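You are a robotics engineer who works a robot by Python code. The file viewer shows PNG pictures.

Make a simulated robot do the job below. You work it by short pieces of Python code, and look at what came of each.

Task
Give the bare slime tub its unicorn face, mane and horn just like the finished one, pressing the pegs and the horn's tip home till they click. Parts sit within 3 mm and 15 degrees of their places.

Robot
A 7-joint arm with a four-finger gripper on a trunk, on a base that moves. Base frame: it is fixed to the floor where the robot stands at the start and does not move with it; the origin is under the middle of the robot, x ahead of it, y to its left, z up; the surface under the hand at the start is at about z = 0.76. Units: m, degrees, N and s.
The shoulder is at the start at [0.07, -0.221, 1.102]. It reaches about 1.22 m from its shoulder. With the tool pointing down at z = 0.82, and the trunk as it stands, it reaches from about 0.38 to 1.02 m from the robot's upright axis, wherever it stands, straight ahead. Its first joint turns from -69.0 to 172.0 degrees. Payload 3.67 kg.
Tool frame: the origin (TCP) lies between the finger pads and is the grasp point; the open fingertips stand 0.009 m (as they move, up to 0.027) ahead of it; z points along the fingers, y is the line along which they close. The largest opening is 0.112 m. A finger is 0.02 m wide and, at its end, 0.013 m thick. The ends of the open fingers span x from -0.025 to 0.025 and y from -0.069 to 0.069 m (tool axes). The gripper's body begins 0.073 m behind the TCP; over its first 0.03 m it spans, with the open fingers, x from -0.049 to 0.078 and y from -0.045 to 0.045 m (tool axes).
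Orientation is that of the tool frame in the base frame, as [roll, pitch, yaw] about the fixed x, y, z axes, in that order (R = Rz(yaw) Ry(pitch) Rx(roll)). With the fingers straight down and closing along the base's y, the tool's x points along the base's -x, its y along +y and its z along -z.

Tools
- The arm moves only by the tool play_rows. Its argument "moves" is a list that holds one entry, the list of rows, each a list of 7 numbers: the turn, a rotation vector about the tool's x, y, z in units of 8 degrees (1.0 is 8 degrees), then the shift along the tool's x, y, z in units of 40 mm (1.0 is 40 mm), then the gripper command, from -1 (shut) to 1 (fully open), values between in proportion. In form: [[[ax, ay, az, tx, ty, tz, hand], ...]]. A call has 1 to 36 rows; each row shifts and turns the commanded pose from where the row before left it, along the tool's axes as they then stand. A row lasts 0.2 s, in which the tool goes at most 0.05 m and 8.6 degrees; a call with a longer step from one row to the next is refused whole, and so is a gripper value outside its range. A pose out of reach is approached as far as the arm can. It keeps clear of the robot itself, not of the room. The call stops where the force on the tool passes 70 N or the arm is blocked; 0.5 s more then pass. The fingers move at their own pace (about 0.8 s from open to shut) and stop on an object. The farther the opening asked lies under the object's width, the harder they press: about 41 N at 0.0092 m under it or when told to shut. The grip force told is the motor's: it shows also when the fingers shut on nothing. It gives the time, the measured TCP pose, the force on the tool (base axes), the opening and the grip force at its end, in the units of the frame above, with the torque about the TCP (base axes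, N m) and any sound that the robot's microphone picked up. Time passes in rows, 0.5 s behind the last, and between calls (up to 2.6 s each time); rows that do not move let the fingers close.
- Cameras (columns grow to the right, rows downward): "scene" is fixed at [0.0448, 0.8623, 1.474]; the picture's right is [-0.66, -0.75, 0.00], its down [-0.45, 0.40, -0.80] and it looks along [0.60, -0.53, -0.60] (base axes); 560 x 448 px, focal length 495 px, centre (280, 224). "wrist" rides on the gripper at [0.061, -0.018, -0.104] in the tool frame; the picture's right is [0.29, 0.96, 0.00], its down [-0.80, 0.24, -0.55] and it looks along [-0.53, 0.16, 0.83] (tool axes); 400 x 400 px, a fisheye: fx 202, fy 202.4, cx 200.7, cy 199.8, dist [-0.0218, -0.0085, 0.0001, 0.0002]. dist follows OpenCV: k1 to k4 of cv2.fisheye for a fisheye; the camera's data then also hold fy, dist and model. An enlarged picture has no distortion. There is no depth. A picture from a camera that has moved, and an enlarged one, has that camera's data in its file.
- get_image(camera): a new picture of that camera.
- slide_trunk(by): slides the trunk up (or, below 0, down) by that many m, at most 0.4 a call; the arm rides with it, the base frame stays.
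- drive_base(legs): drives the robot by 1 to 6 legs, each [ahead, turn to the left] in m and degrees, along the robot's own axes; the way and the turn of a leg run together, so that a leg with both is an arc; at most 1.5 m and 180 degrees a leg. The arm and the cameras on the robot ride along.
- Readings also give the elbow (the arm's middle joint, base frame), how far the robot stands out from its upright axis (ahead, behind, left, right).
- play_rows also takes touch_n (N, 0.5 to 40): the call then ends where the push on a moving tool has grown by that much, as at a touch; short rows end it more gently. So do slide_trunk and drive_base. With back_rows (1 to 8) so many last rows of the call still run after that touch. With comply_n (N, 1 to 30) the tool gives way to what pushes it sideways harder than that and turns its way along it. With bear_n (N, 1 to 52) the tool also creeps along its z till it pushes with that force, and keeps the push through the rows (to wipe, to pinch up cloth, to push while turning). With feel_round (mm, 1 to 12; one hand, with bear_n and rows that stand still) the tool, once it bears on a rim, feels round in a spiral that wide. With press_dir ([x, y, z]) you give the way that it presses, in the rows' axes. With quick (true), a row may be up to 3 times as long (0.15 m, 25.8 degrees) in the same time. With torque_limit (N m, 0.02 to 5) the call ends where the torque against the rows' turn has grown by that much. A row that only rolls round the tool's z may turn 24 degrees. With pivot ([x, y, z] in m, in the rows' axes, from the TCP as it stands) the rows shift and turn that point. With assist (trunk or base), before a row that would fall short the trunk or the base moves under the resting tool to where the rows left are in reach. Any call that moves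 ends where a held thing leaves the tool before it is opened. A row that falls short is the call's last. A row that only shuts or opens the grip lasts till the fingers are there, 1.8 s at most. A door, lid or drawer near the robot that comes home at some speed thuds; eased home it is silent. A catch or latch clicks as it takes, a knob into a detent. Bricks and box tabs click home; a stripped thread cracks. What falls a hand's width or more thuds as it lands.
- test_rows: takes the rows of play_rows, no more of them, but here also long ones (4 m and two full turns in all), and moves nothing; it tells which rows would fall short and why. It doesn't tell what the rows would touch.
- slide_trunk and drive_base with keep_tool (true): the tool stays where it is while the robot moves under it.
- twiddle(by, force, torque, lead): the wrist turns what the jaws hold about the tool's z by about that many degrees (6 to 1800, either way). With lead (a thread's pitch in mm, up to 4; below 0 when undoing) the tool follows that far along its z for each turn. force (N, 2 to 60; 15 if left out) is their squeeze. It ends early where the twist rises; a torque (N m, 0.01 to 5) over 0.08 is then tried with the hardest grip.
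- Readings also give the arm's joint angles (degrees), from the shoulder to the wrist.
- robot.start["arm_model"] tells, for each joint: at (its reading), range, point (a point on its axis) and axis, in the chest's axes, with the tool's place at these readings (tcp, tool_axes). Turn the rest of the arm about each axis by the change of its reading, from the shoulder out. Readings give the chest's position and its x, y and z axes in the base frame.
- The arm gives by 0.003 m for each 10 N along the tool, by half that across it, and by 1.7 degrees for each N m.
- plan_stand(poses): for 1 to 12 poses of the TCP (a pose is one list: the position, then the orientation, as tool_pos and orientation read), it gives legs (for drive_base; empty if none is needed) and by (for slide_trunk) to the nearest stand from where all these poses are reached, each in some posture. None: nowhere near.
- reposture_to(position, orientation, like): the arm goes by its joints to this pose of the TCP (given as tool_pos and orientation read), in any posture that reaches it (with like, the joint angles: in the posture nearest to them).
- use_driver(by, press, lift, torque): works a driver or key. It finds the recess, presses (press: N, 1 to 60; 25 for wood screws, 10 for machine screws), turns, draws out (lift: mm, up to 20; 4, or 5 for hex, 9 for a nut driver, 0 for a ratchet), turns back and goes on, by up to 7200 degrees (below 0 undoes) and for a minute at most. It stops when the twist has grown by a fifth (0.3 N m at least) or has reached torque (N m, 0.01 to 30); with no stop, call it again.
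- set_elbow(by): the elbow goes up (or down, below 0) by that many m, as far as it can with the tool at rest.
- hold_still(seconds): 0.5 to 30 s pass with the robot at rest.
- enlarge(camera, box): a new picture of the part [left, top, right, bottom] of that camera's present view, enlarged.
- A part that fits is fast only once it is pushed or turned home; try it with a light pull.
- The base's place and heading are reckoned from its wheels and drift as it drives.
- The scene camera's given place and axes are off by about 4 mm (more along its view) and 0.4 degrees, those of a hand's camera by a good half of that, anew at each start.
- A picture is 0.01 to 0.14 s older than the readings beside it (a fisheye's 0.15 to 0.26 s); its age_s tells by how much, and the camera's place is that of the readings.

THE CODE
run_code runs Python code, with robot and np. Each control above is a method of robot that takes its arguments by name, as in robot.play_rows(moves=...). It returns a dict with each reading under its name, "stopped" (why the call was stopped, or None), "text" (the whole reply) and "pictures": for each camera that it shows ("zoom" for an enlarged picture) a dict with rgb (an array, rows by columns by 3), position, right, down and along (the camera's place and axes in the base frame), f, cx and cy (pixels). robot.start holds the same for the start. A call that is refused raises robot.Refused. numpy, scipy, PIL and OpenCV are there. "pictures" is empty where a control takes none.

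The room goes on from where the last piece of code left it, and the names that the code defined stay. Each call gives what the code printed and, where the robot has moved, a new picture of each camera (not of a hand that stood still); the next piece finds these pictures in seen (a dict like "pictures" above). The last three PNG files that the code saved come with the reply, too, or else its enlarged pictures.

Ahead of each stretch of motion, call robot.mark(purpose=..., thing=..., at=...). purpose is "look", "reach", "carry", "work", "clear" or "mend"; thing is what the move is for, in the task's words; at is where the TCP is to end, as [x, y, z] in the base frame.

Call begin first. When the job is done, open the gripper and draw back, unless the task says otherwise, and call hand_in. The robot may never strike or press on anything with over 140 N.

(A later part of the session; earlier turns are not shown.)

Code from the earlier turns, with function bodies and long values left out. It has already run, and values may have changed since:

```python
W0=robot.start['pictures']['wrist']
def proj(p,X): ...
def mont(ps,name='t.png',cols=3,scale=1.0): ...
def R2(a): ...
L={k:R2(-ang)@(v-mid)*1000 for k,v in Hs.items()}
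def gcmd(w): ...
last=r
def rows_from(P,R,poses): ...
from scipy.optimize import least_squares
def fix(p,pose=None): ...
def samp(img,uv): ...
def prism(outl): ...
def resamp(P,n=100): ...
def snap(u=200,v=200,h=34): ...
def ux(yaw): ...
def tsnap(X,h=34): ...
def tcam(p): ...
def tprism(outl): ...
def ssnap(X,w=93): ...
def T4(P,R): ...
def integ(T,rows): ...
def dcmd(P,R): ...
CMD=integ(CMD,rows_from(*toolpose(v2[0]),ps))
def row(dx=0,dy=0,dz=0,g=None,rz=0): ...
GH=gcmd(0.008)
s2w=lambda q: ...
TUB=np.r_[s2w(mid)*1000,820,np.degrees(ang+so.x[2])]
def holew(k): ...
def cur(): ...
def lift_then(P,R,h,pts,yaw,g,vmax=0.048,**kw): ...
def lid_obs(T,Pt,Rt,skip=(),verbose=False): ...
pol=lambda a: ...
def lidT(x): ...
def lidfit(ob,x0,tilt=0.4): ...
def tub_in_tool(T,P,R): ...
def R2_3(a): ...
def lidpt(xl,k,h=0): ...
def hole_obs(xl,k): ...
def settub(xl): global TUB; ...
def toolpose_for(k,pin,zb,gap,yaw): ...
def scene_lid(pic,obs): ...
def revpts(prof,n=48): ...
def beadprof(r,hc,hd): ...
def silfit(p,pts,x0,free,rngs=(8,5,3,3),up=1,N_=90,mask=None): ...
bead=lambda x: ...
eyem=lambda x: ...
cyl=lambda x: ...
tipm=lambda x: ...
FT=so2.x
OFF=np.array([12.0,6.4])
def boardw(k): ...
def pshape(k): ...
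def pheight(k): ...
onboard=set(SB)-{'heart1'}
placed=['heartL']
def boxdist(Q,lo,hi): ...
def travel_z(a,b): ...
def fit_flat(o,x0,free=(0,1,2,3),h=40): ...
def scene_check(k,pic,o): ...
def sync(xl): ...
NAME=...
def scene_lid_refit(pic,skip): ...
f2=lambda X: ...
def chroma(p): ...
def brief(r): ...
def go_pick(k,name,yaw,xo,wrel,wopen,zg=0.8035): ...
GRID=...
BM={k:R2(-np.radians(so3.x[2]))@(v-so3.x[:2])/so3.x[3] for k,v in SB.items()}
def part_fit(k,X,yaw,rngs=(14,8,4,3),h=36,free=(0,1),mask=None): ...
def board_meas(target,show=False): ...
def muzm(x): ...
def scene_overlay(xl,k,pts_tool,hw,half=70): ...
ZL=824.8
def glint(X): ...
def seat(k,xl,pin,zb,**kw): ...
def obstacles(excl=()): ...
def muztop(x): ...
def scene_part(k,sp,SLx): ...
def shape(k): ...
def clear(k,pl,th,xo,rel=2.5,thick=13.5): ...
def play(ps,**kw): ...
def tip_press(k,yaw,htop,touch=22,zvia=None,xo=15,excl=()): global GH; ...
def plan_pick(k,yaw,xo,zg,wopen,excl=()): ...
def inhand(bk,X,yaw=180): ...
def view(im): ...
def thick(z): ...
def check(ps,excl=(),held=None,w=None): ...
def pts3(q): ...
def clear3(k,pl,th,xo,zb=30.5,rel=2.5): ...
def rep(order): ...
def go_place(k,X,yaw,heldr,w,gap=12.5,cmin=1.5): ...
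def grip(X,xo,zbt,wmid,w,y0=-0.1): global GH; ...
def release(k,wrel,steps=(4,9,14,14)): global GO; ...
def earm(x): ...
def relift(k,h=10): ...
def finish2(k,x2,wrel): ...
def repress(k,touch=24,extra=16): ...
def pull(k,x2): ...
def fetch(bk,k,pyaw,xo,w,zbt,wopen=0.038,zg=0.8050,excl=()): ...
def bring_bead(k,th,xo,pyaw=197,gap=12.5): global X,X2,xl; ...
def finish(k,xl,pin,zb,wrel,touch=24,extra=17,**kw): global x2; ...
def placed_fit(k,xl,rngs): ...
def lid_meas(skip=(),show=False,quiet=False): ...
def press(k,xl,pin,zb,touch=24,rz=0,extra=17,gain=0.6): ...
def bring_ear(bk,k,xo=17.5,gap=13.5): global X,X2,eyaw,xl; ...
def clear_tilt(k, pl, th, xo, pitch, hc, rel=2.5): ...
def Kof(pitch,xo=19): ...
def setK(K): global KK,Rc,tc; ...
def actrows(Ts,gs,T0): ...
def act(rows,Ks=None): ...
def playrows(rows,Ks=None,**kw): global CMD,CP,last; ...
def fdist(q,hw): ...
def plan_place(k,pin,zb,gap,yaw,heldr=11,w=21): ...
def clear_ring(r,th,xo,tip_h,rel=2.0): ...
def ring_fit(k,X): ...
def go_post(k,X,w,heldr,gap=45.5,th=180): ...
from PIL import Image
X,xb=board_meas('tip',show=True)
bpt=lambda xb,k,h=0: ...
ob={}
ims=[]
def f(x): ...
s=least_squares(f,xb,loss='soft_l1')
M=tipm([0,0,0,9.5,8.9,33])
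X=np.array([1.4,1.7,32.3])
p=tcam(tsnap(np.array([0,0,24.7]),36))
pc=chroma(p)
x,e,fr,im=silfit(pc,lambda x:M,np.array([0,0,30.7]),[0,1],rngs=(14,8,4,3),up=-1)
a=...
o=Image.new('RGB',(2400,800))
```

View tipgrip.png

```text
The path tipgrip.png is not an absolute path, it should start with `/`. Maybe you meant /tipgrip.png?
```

```python
import os; print(os.getcwd())
o.resize((1800,600),Image.LANCZOS).save('t.png')
```

```text
/workdir/runs/start0
at 341 s; pictures: t.png
```

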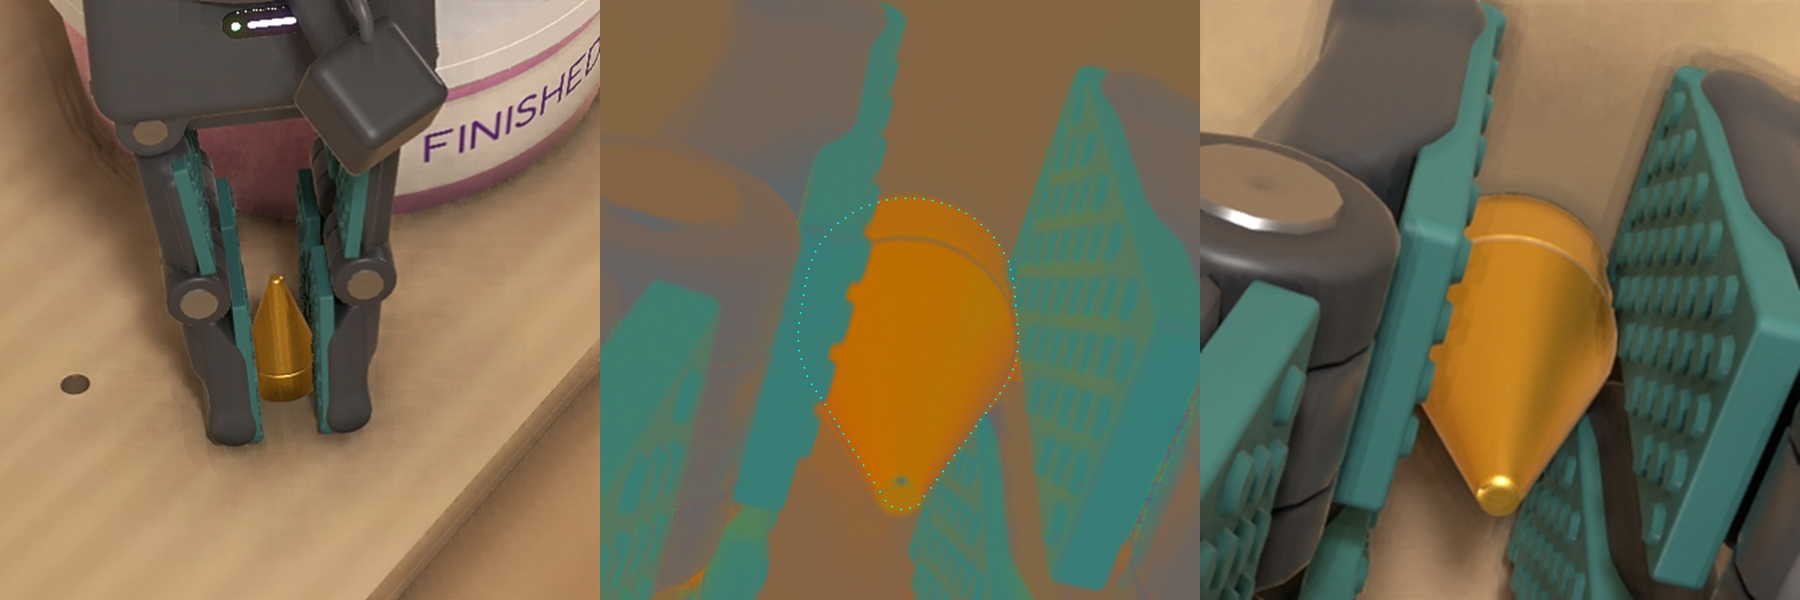

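```python
onboard.discard('tip')
X=np.array([-0.2,-0.1,30.3])
xl=go_post('tip',X,16.2,9.5,gap=46)
p=tcam(tsnap(np.array([0,0,24.7]),36));pc=chroma(p)
view(Image.fromarray(p['rgb']).resize((800,800)))
```

```text
rows 20 zt 0.95 every row is in reach
   clearance {'post': 5.3, 'fin': 21.1, 't_blue': 32.0, 't_orange': 32.0, 't_eyeL': 36.7}
t 345.4 pos [0.7322, 0.0065, 0.8974] ori [180.0, -0.1, 177.4] F [0.1, -0.2, -1.1] open 0.0151 grip 40.5 stop 
   actual-cmd [ 0.55 -2.55 -2.84] [0.06 0.05 0.06]
   lid 10 marks, max res 0.16 [ 23.74  -0.86  75.3  179.98  -0.12  -0.08] shift [-0.06 -0.76 -1.   -0.02 -0.12 -0.08]
   post top in tool [-0.21 -0.93 35.26]
at 345 s; pictures: scene, wrist, t.png
```

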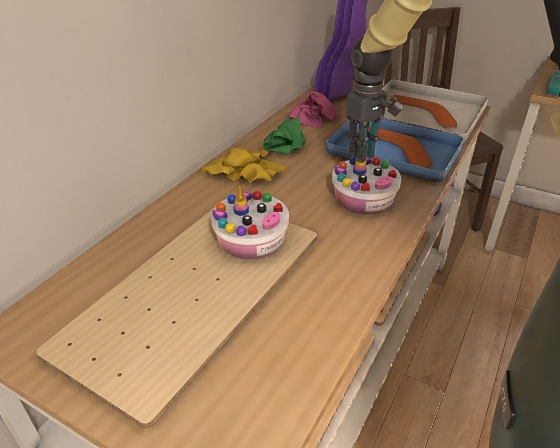

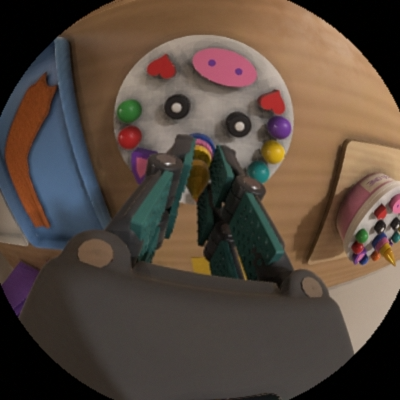

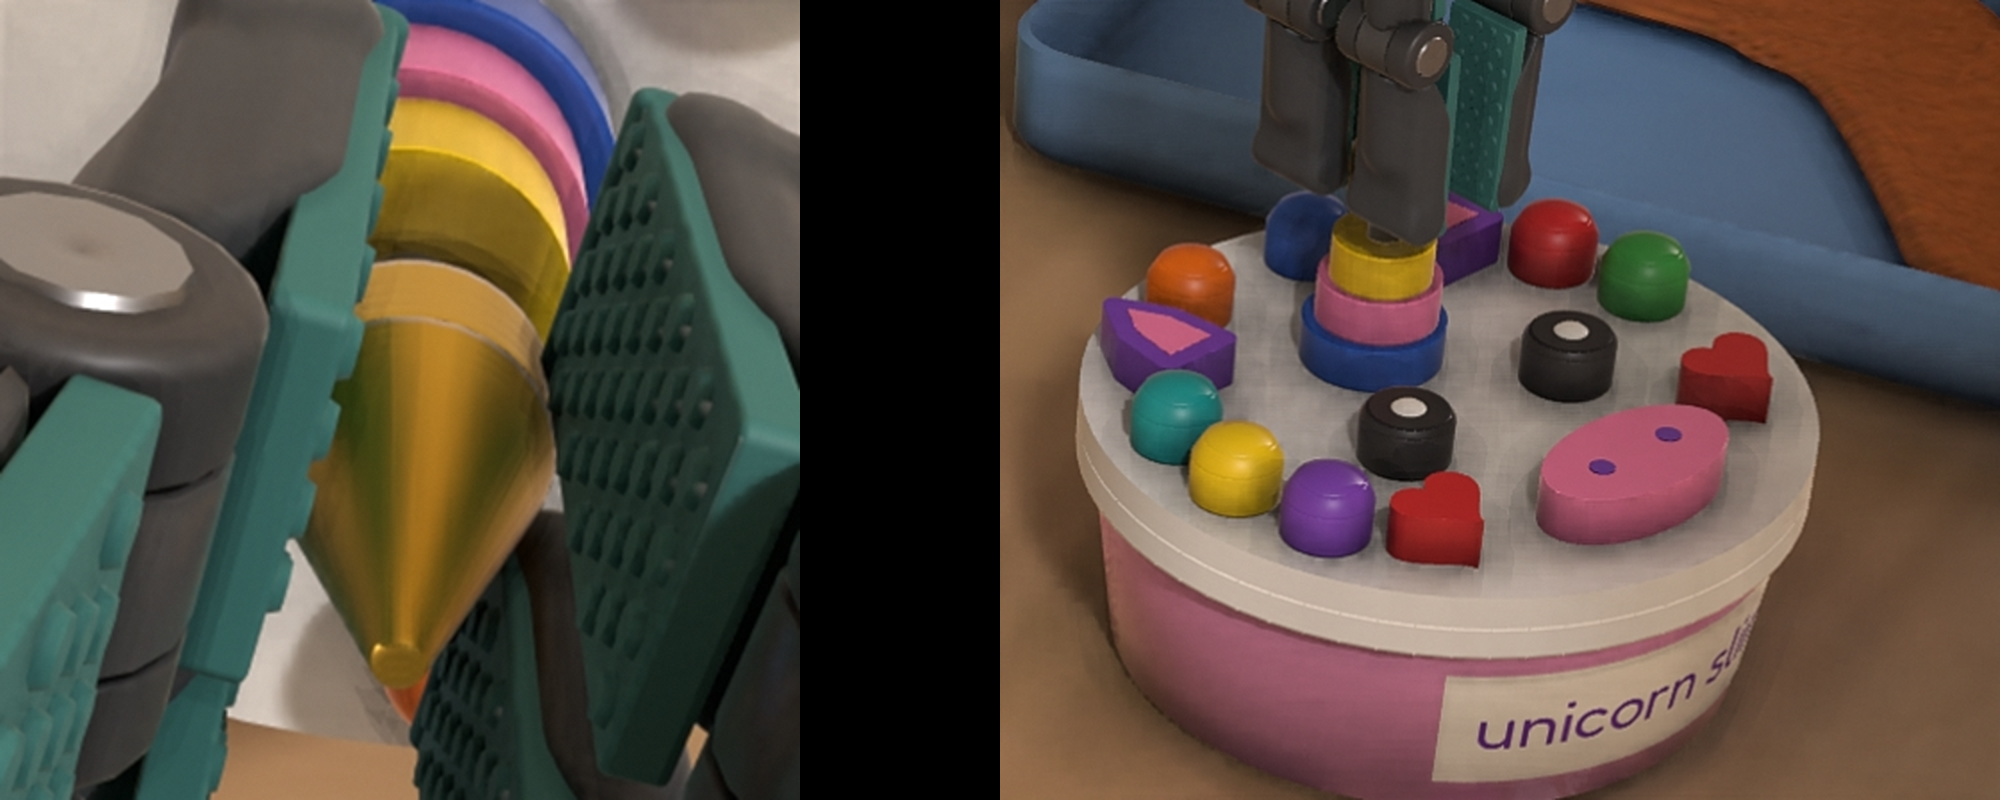

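```python
from PIL import ImageDraw
sc=800/p['rgb'].shape[0]
def arc(c,r,z,a0=-10,a1=75,n=30):
    a=np.radians(np.linspace(a0,a1,n));return np.c_[c[0]+r*np.cos(a),c[1]+r*np.sin(a),np.full(n,z)]/1000
m=lambda x:[arc(x,9.5,x[2],-35,45),arc(x,9.5,x[2]-8.9,-35,60)]
base=Image.fromarray(p['rgb']).resize((800,800),Image.LANCZOS);outs=[]
for Xt in ([0,-0.2,29.0],[-0.2,-0.2,29.7],[-0.5,0,30.3]):
    im=base.copy();d=ImageDraw.Draw(im)
    for Q in m(Xt)+[arc(Xt,1.5,Xt[2]-33,0,360)]:
        for q in Q:
            u,v=(proj(p,q)+0.5)*sc;d.ellipse([u-1,v-1,u+1,v+1],fill=(0,255,255))
    outs.append(im.crop((250,200,650,720)).resize((600,780),Image.LANCZOS))
mont(outs)
```

```text
at 345 s; pictures: t.png
```

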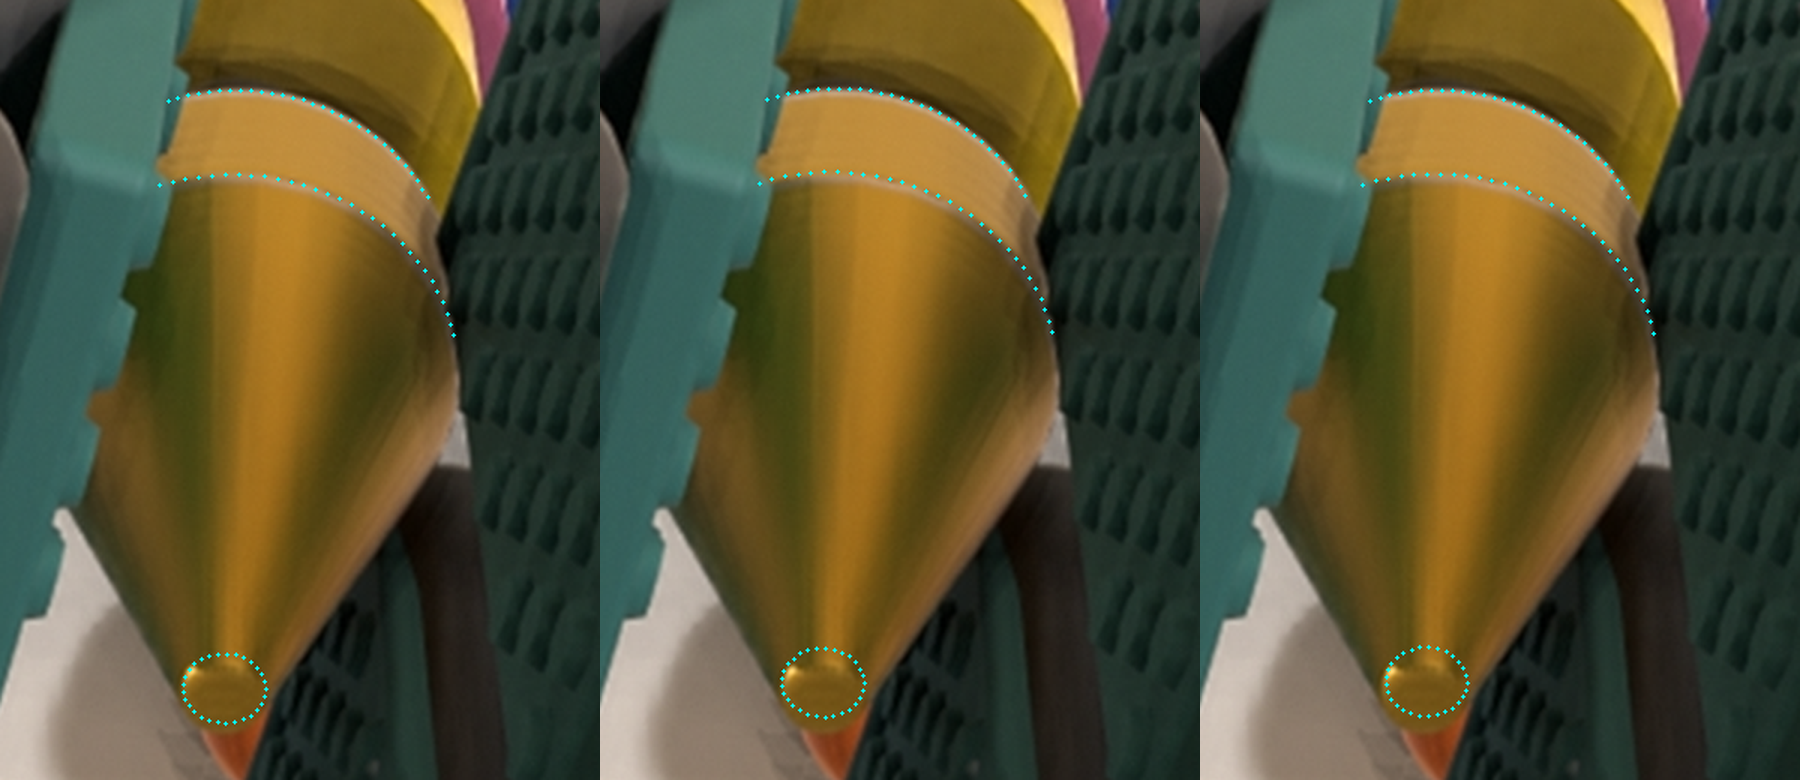

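```python
sync(xl);zb=29.2;pin=np.array([0,-0.2])
h=lidpt(xl,'post',40);dx,dy=(h[:2]-pin)*0.6;d=lidpt(xl,'post',33)[2]-zb;print(dx,dy,d)
P,R=cur();robot.mark(purpose='work',thing=NAME['tip'],at=[float(P[0]),float(P[1]),float(P[2]-d/1000)])
rows=[row(dx,dy,2.5,GH)]+[row(dz=(d-2.5)/4,g=GH)]*4+[row(dz=2.1,g=GH)]*8
playrows(rows,touch_n=22)
CMD[2,3]=P[2]-d/1000
x2=lid_meas(skip=placed);h2=lidpt(x2,'post',33);print('ring top in tool',h2.round(2))
CMD[2,3]=(ZL+lidpt(x2,'post')[2]-0.33*last['ft_force'][2])/1000
p=tcam(tsnap(np.array([0,0,24.7]),36))
view(Image.fromarray(p['rgb']).resize((800,800)))
```

```text
-0.1233651385002213 -0.440029312111376 13.06436144637065
t 348.1 pos [0.7325, 0.0061, 0.8865] ori [180.0, 0.0, 177.4] F [0.4, -0.2, 5.1] open 0.0151 grip 41.1 stop stopped in row 11: the force on the tool changed by as much as was asked; t
    heard: snap
   actual-cmd [ 0.52 -1.57 16.33] [-0.06  0.02  0.01]
   lid 10 marks, max res 0.2 [ 23.88  -0.09  62.16 180.1   -0.09  -0.14] shift [ 0.02  0.33 -0.08  0.11 -0.09 -0.14]
ring top in tool [-0.05 -0.18 29.1 ]
at 348 s; pictures: scene, wrist, t.png
```

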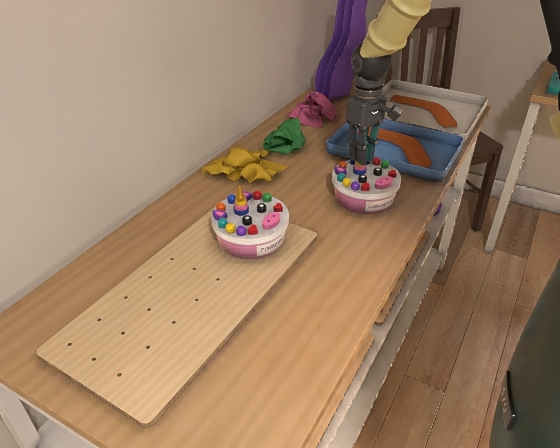

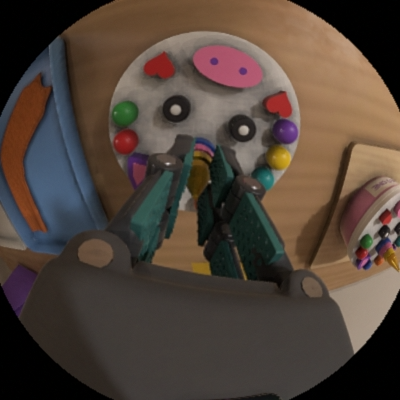

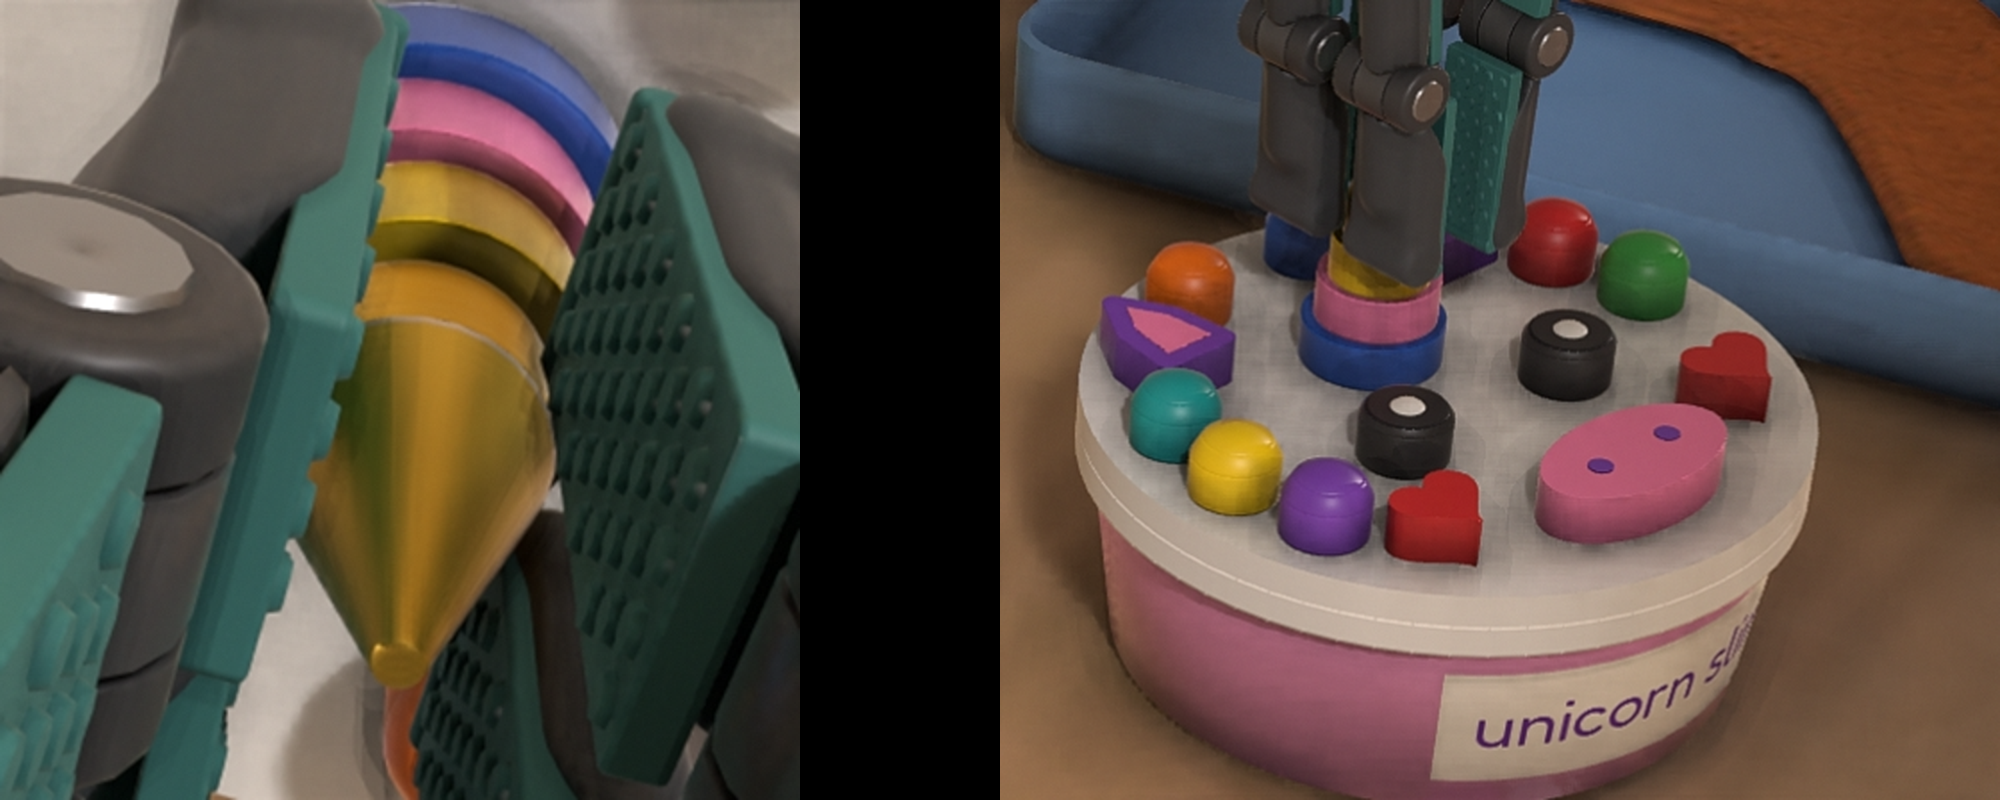

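```python
P,R=cur();robot.mark(purpose='work',thing=NAME['tip'],at=[float(P[0]),float(P[1]),float(P[2]+0.002)])
f,dz=pull('post',x2);print(f,dz,last['text'][-200:])
```

```text
t 348.7 pos [0.7325, 0.0061, 0.8865] ori [180.0, 0.0, 177.4] F [0.8, -0.4, -0.9] open 0.0151 grip 40.8 stop 
    mean force: [1.54, -0.58, -0.93]
   actual-cmd [ 0.48 -1.63 -0.87] [-0.03  0.04  0.  ]
   lid 9 marks, max res 0.18 [ 23.93  -0.05  62.16 180.11  -0.16  -0.06] shift [ 0.07  0.37 -0.46  0.13 -0.16 -0.06]
   PULL 2.2 mm: mean force [1.54, -0.58, -0.93] lid moved in tool 0.03
-0.93 0.032872917233270016  heading: [-0.0398, 0.3632, 33.4]
stands out: [0.52, 0.28, 0.3, 0.791]
chest position: [-0.039, 0.36, 1.1048]
chest axes: [[0.8341, 0.5517, -0.0003], [-0.5517, 0.8341, 0.0008], [0.0007, -0.0006, 1.0]]
at 349 s; pictures: scene, wrist, 3695_zoom.png, 3696_zoom.png, 3697_zoom.png
```

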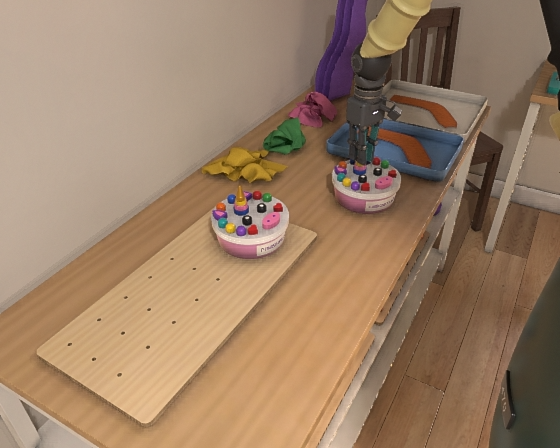

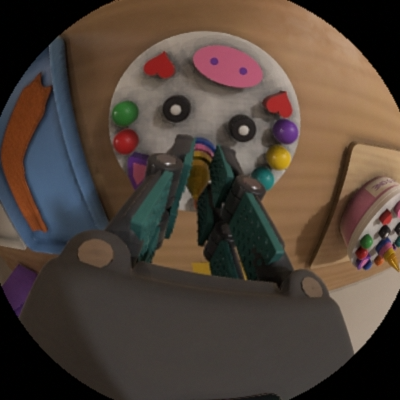

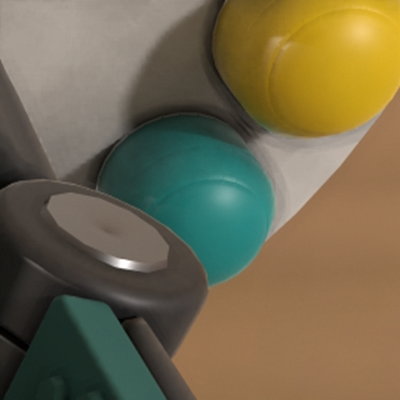

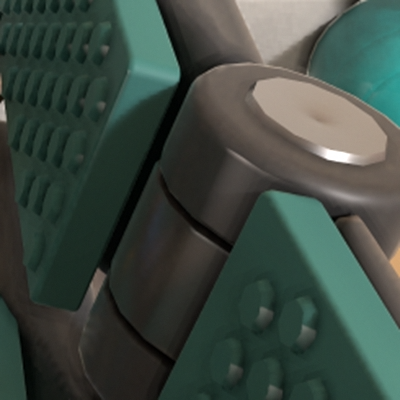

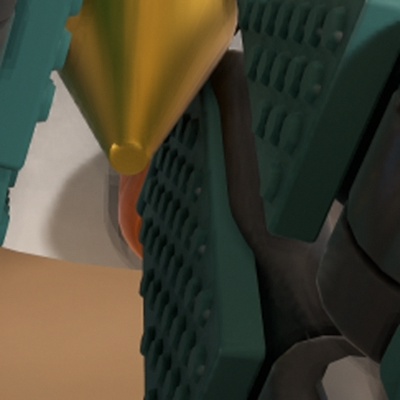

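```python
P,R=cur();g0=gcmd(0.036)
offs=[((0,0,0),g0),((0,0,6),g0),((0,0,20),g0),((0,0,42),gcmd(0.05)),((-3,0,72),gcmd(0.075)),((-15,0,104),gcmd(0.1)),((-35,0,130),1),((-55,0,146),1),((-65,0,152),1)]
ps=[(P+np.array(o)/1000,R,g) for o,g in offs]
c=check(ps,excl=('post',));rows=rows_from(P,R,ps)
print(robot.test_rows(moves=[act(rows)])['text']);assert c>5
robot.mark(purpose='clear',thing=NAME['tip'],at=ps[-1][0].tolist())
playrows(rows)
a=ssnap([0.70,0,0.845],w=100);b=ssnap(np.r_[(FT[:2]+OFF)/1000,0.85],w=112)
mont([Image.fromarray(q['rgb']).resize((1000,800),Image.LANCZOS) for q in (a,b)])
```

```text
clearance {'t_blue': 18.5, 't_orange': 18.5, 't_eyeL': 22.8, 't_eyeR': 22.8, 't_earL': 22.9}
every row is in reach
t 351.2 pos [0.6677, 0.0084, 1.0407] ori [-179.7, -0.1, 177.4] F [0.3, -0.2, 0.1] open 0.1114 grip 0.0 stop 
   actual-cmd [ 1.11 -0.34 -0.55] [-0.16  0.19  0.03]
at 351 s; pictures: scene, wrist, t.png
```

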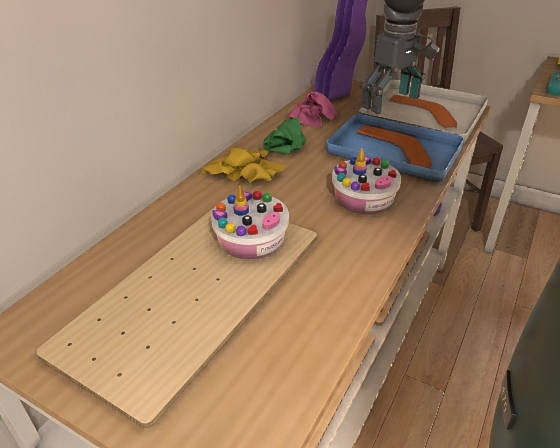

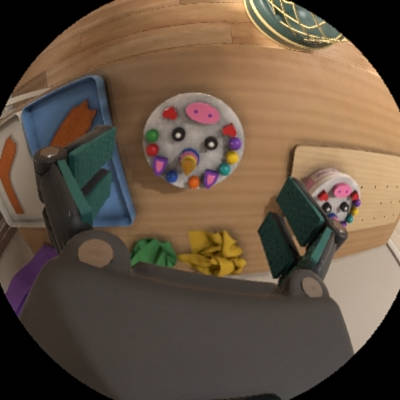

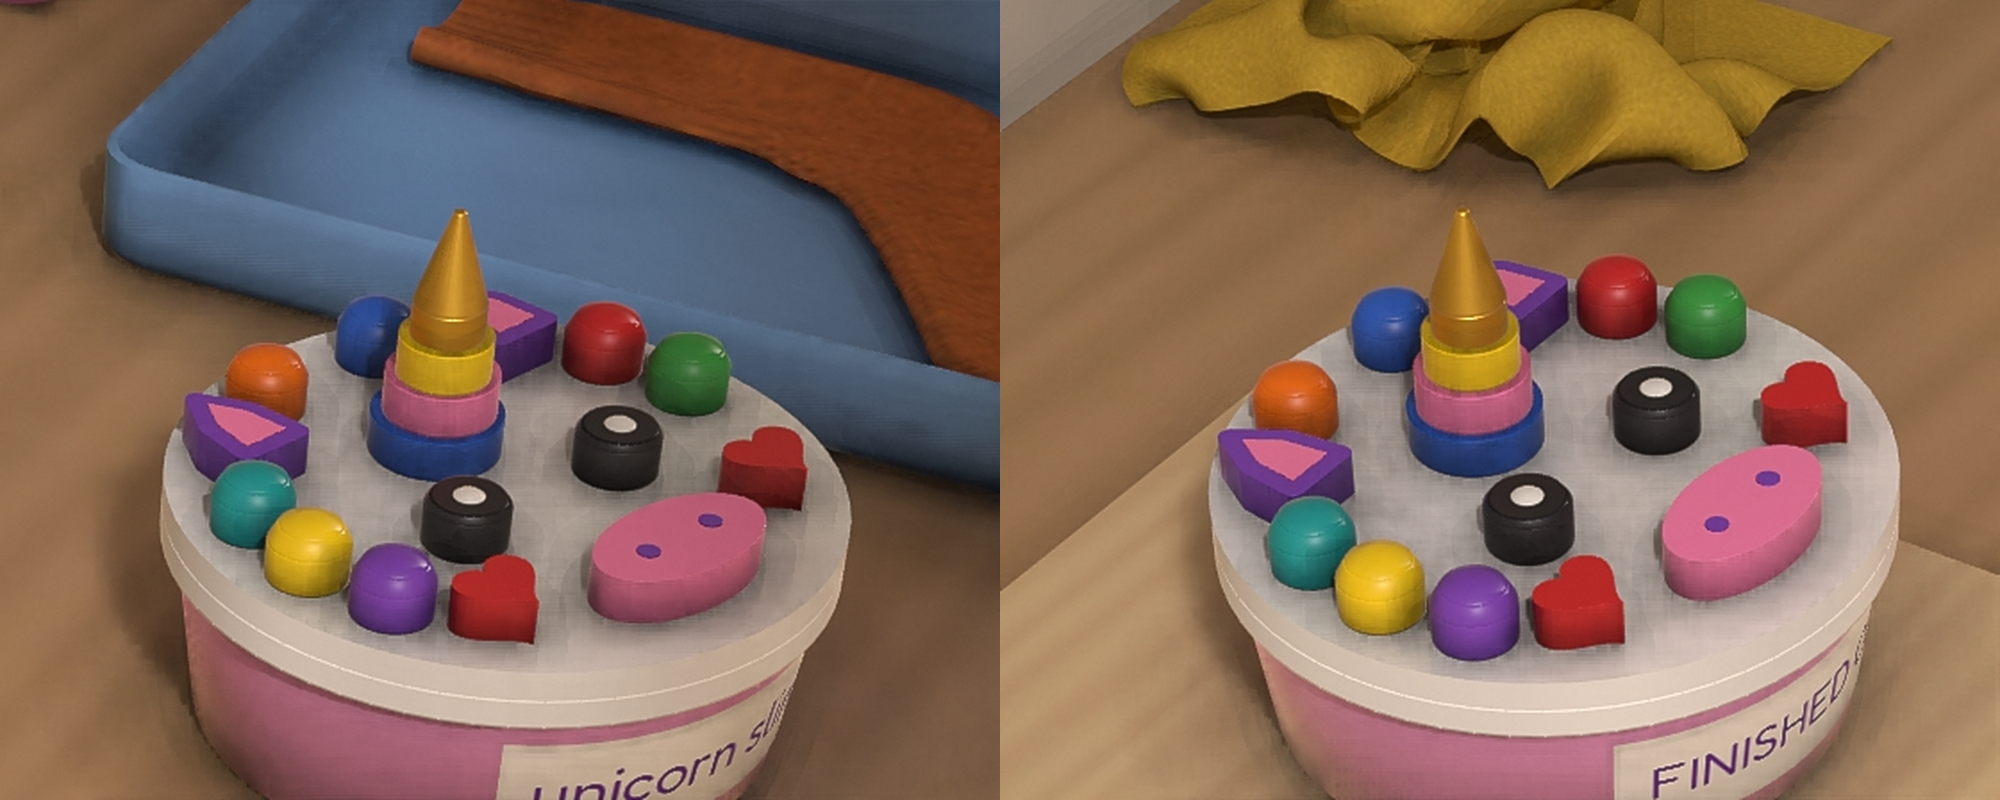

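```python
import cv2
from scipy.optimize import least_squares
def rect(p,c,yaw,z,s=5,R_=95):
    g=(np.arange(-R_*s,R_*s)+0.5)/s
    U,V=np.meshgrid(g,g)   # image right = -y lid, image up = +x lid
    Q=np.stack([-V,-U],-1)@R2(np.radians(yaw)).T+c
    W=np.dstack([Q,np.full(U.shape,z)])/1000-np.array(p['position'])
    zc=W@np.array(p['along']);u=p['cx']+p['f']*(W@np.array(p['right']))/zc;v=p['cy']+p['f']*(W@np.array(p['down']))/zc
    return cv2.remap(p['rgb'],u.astype('f4'),v.astype('f4'),cv2.INTER_CUBIC)
print(TUB,FT,OFF,{k:v.round(1) for k,v in L.items()})
A=rect(a,TUB[:2]-OFF,TUB[3],ZL+12+0);B=rect(b,FT[:2],FT[2],ZL+12+11)
mont([A,B])
```

```text
[708.5994   8.2078 824.8     -2.7382] [748.8435 329.7781  15.5773   1.0003] [12.   6.4] {'orange': array([65. , 19.9]), 'blue': array([ 65. , -19.9]), 'earL': array([47., 45.]), 'earR': array([ 47., -45.]), 'teal': array([25.5, 63. ]), 'red': array([ 25.5, -63. ]), 'yellow': array([ 1.2, 68. ]), 'green': array([  1.2, -68. ]), 'purple': array([-23.3,  63.9]), 'heartL': array([-44.,  48.]), 'heartR': array([-44., -48.]), 'muzzle': array([-56.,   0.]), 'eyeL': array([-12.,  27.]), 'eyeR': array([-12., -27.]), 'post': array([24.,  0.])}
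at 351 s; pictures: t.png
```

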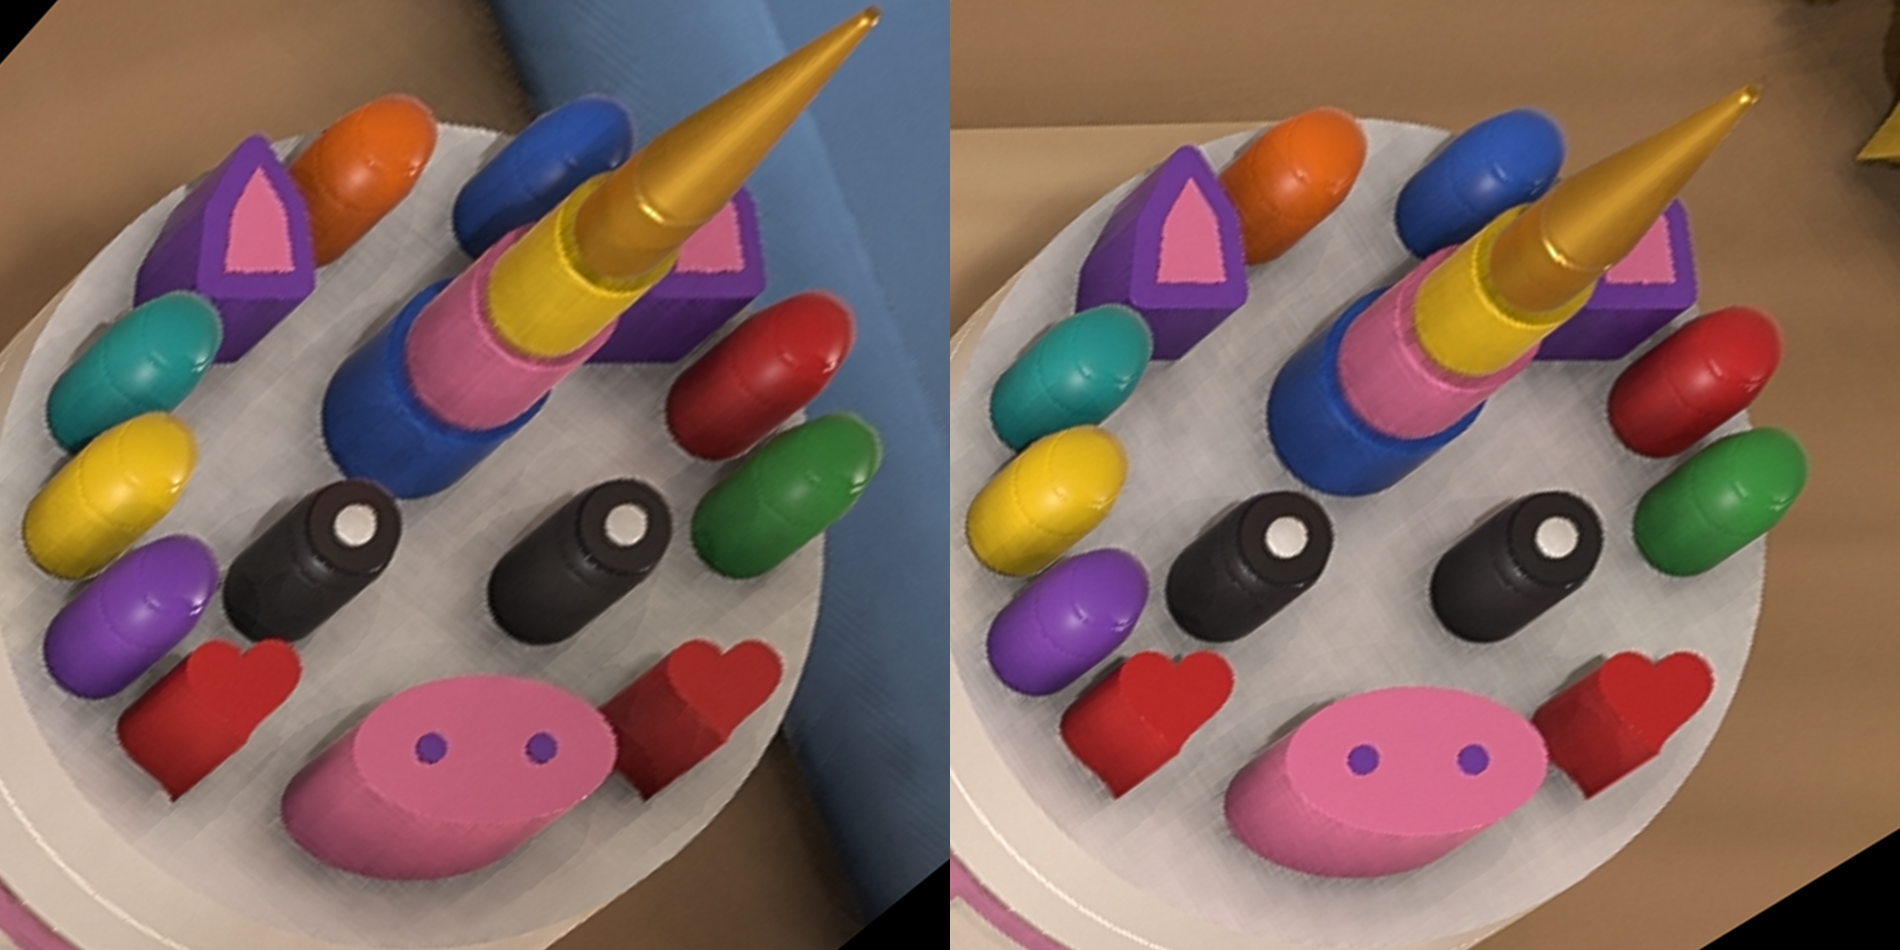

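```python
z=robot.enlarge(camera='wrist',box=[133,82,253,202])['pictures']['zoom']
Image.fromarray(z['rgb']).resize((900,900),Image.LANCZOS).save('t.png')
```

```text
at 351 s; pictures: t.png
```

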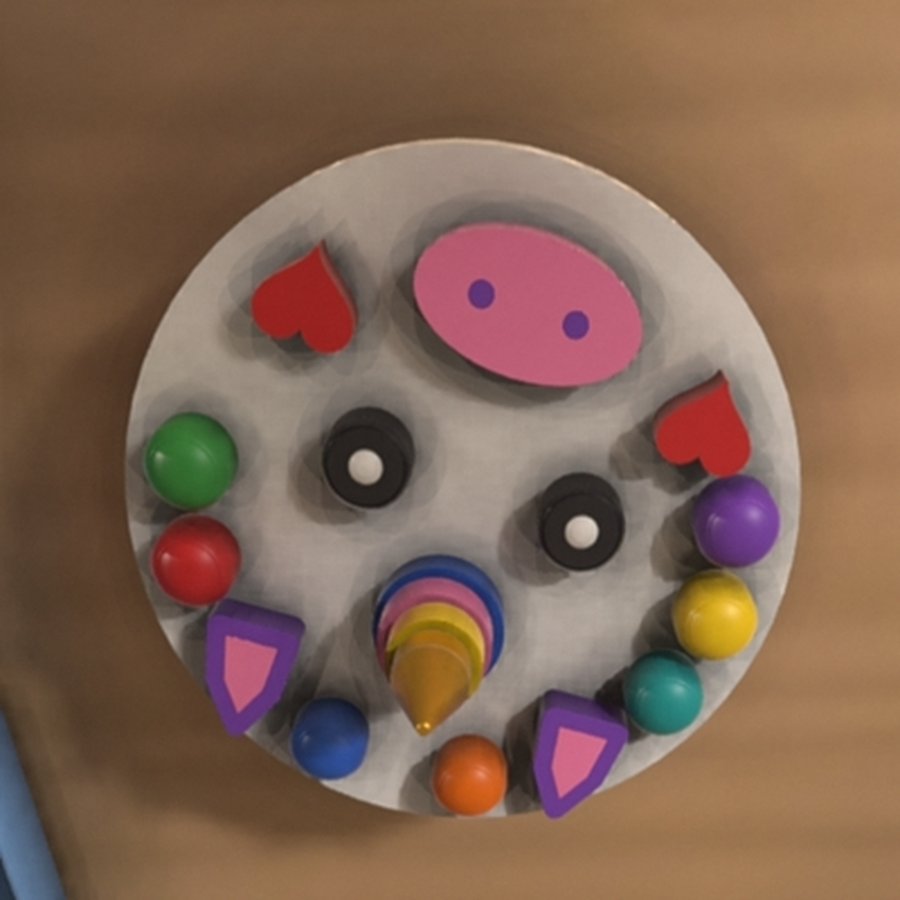

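Request:
hand_in()

```text
Handed in.
```

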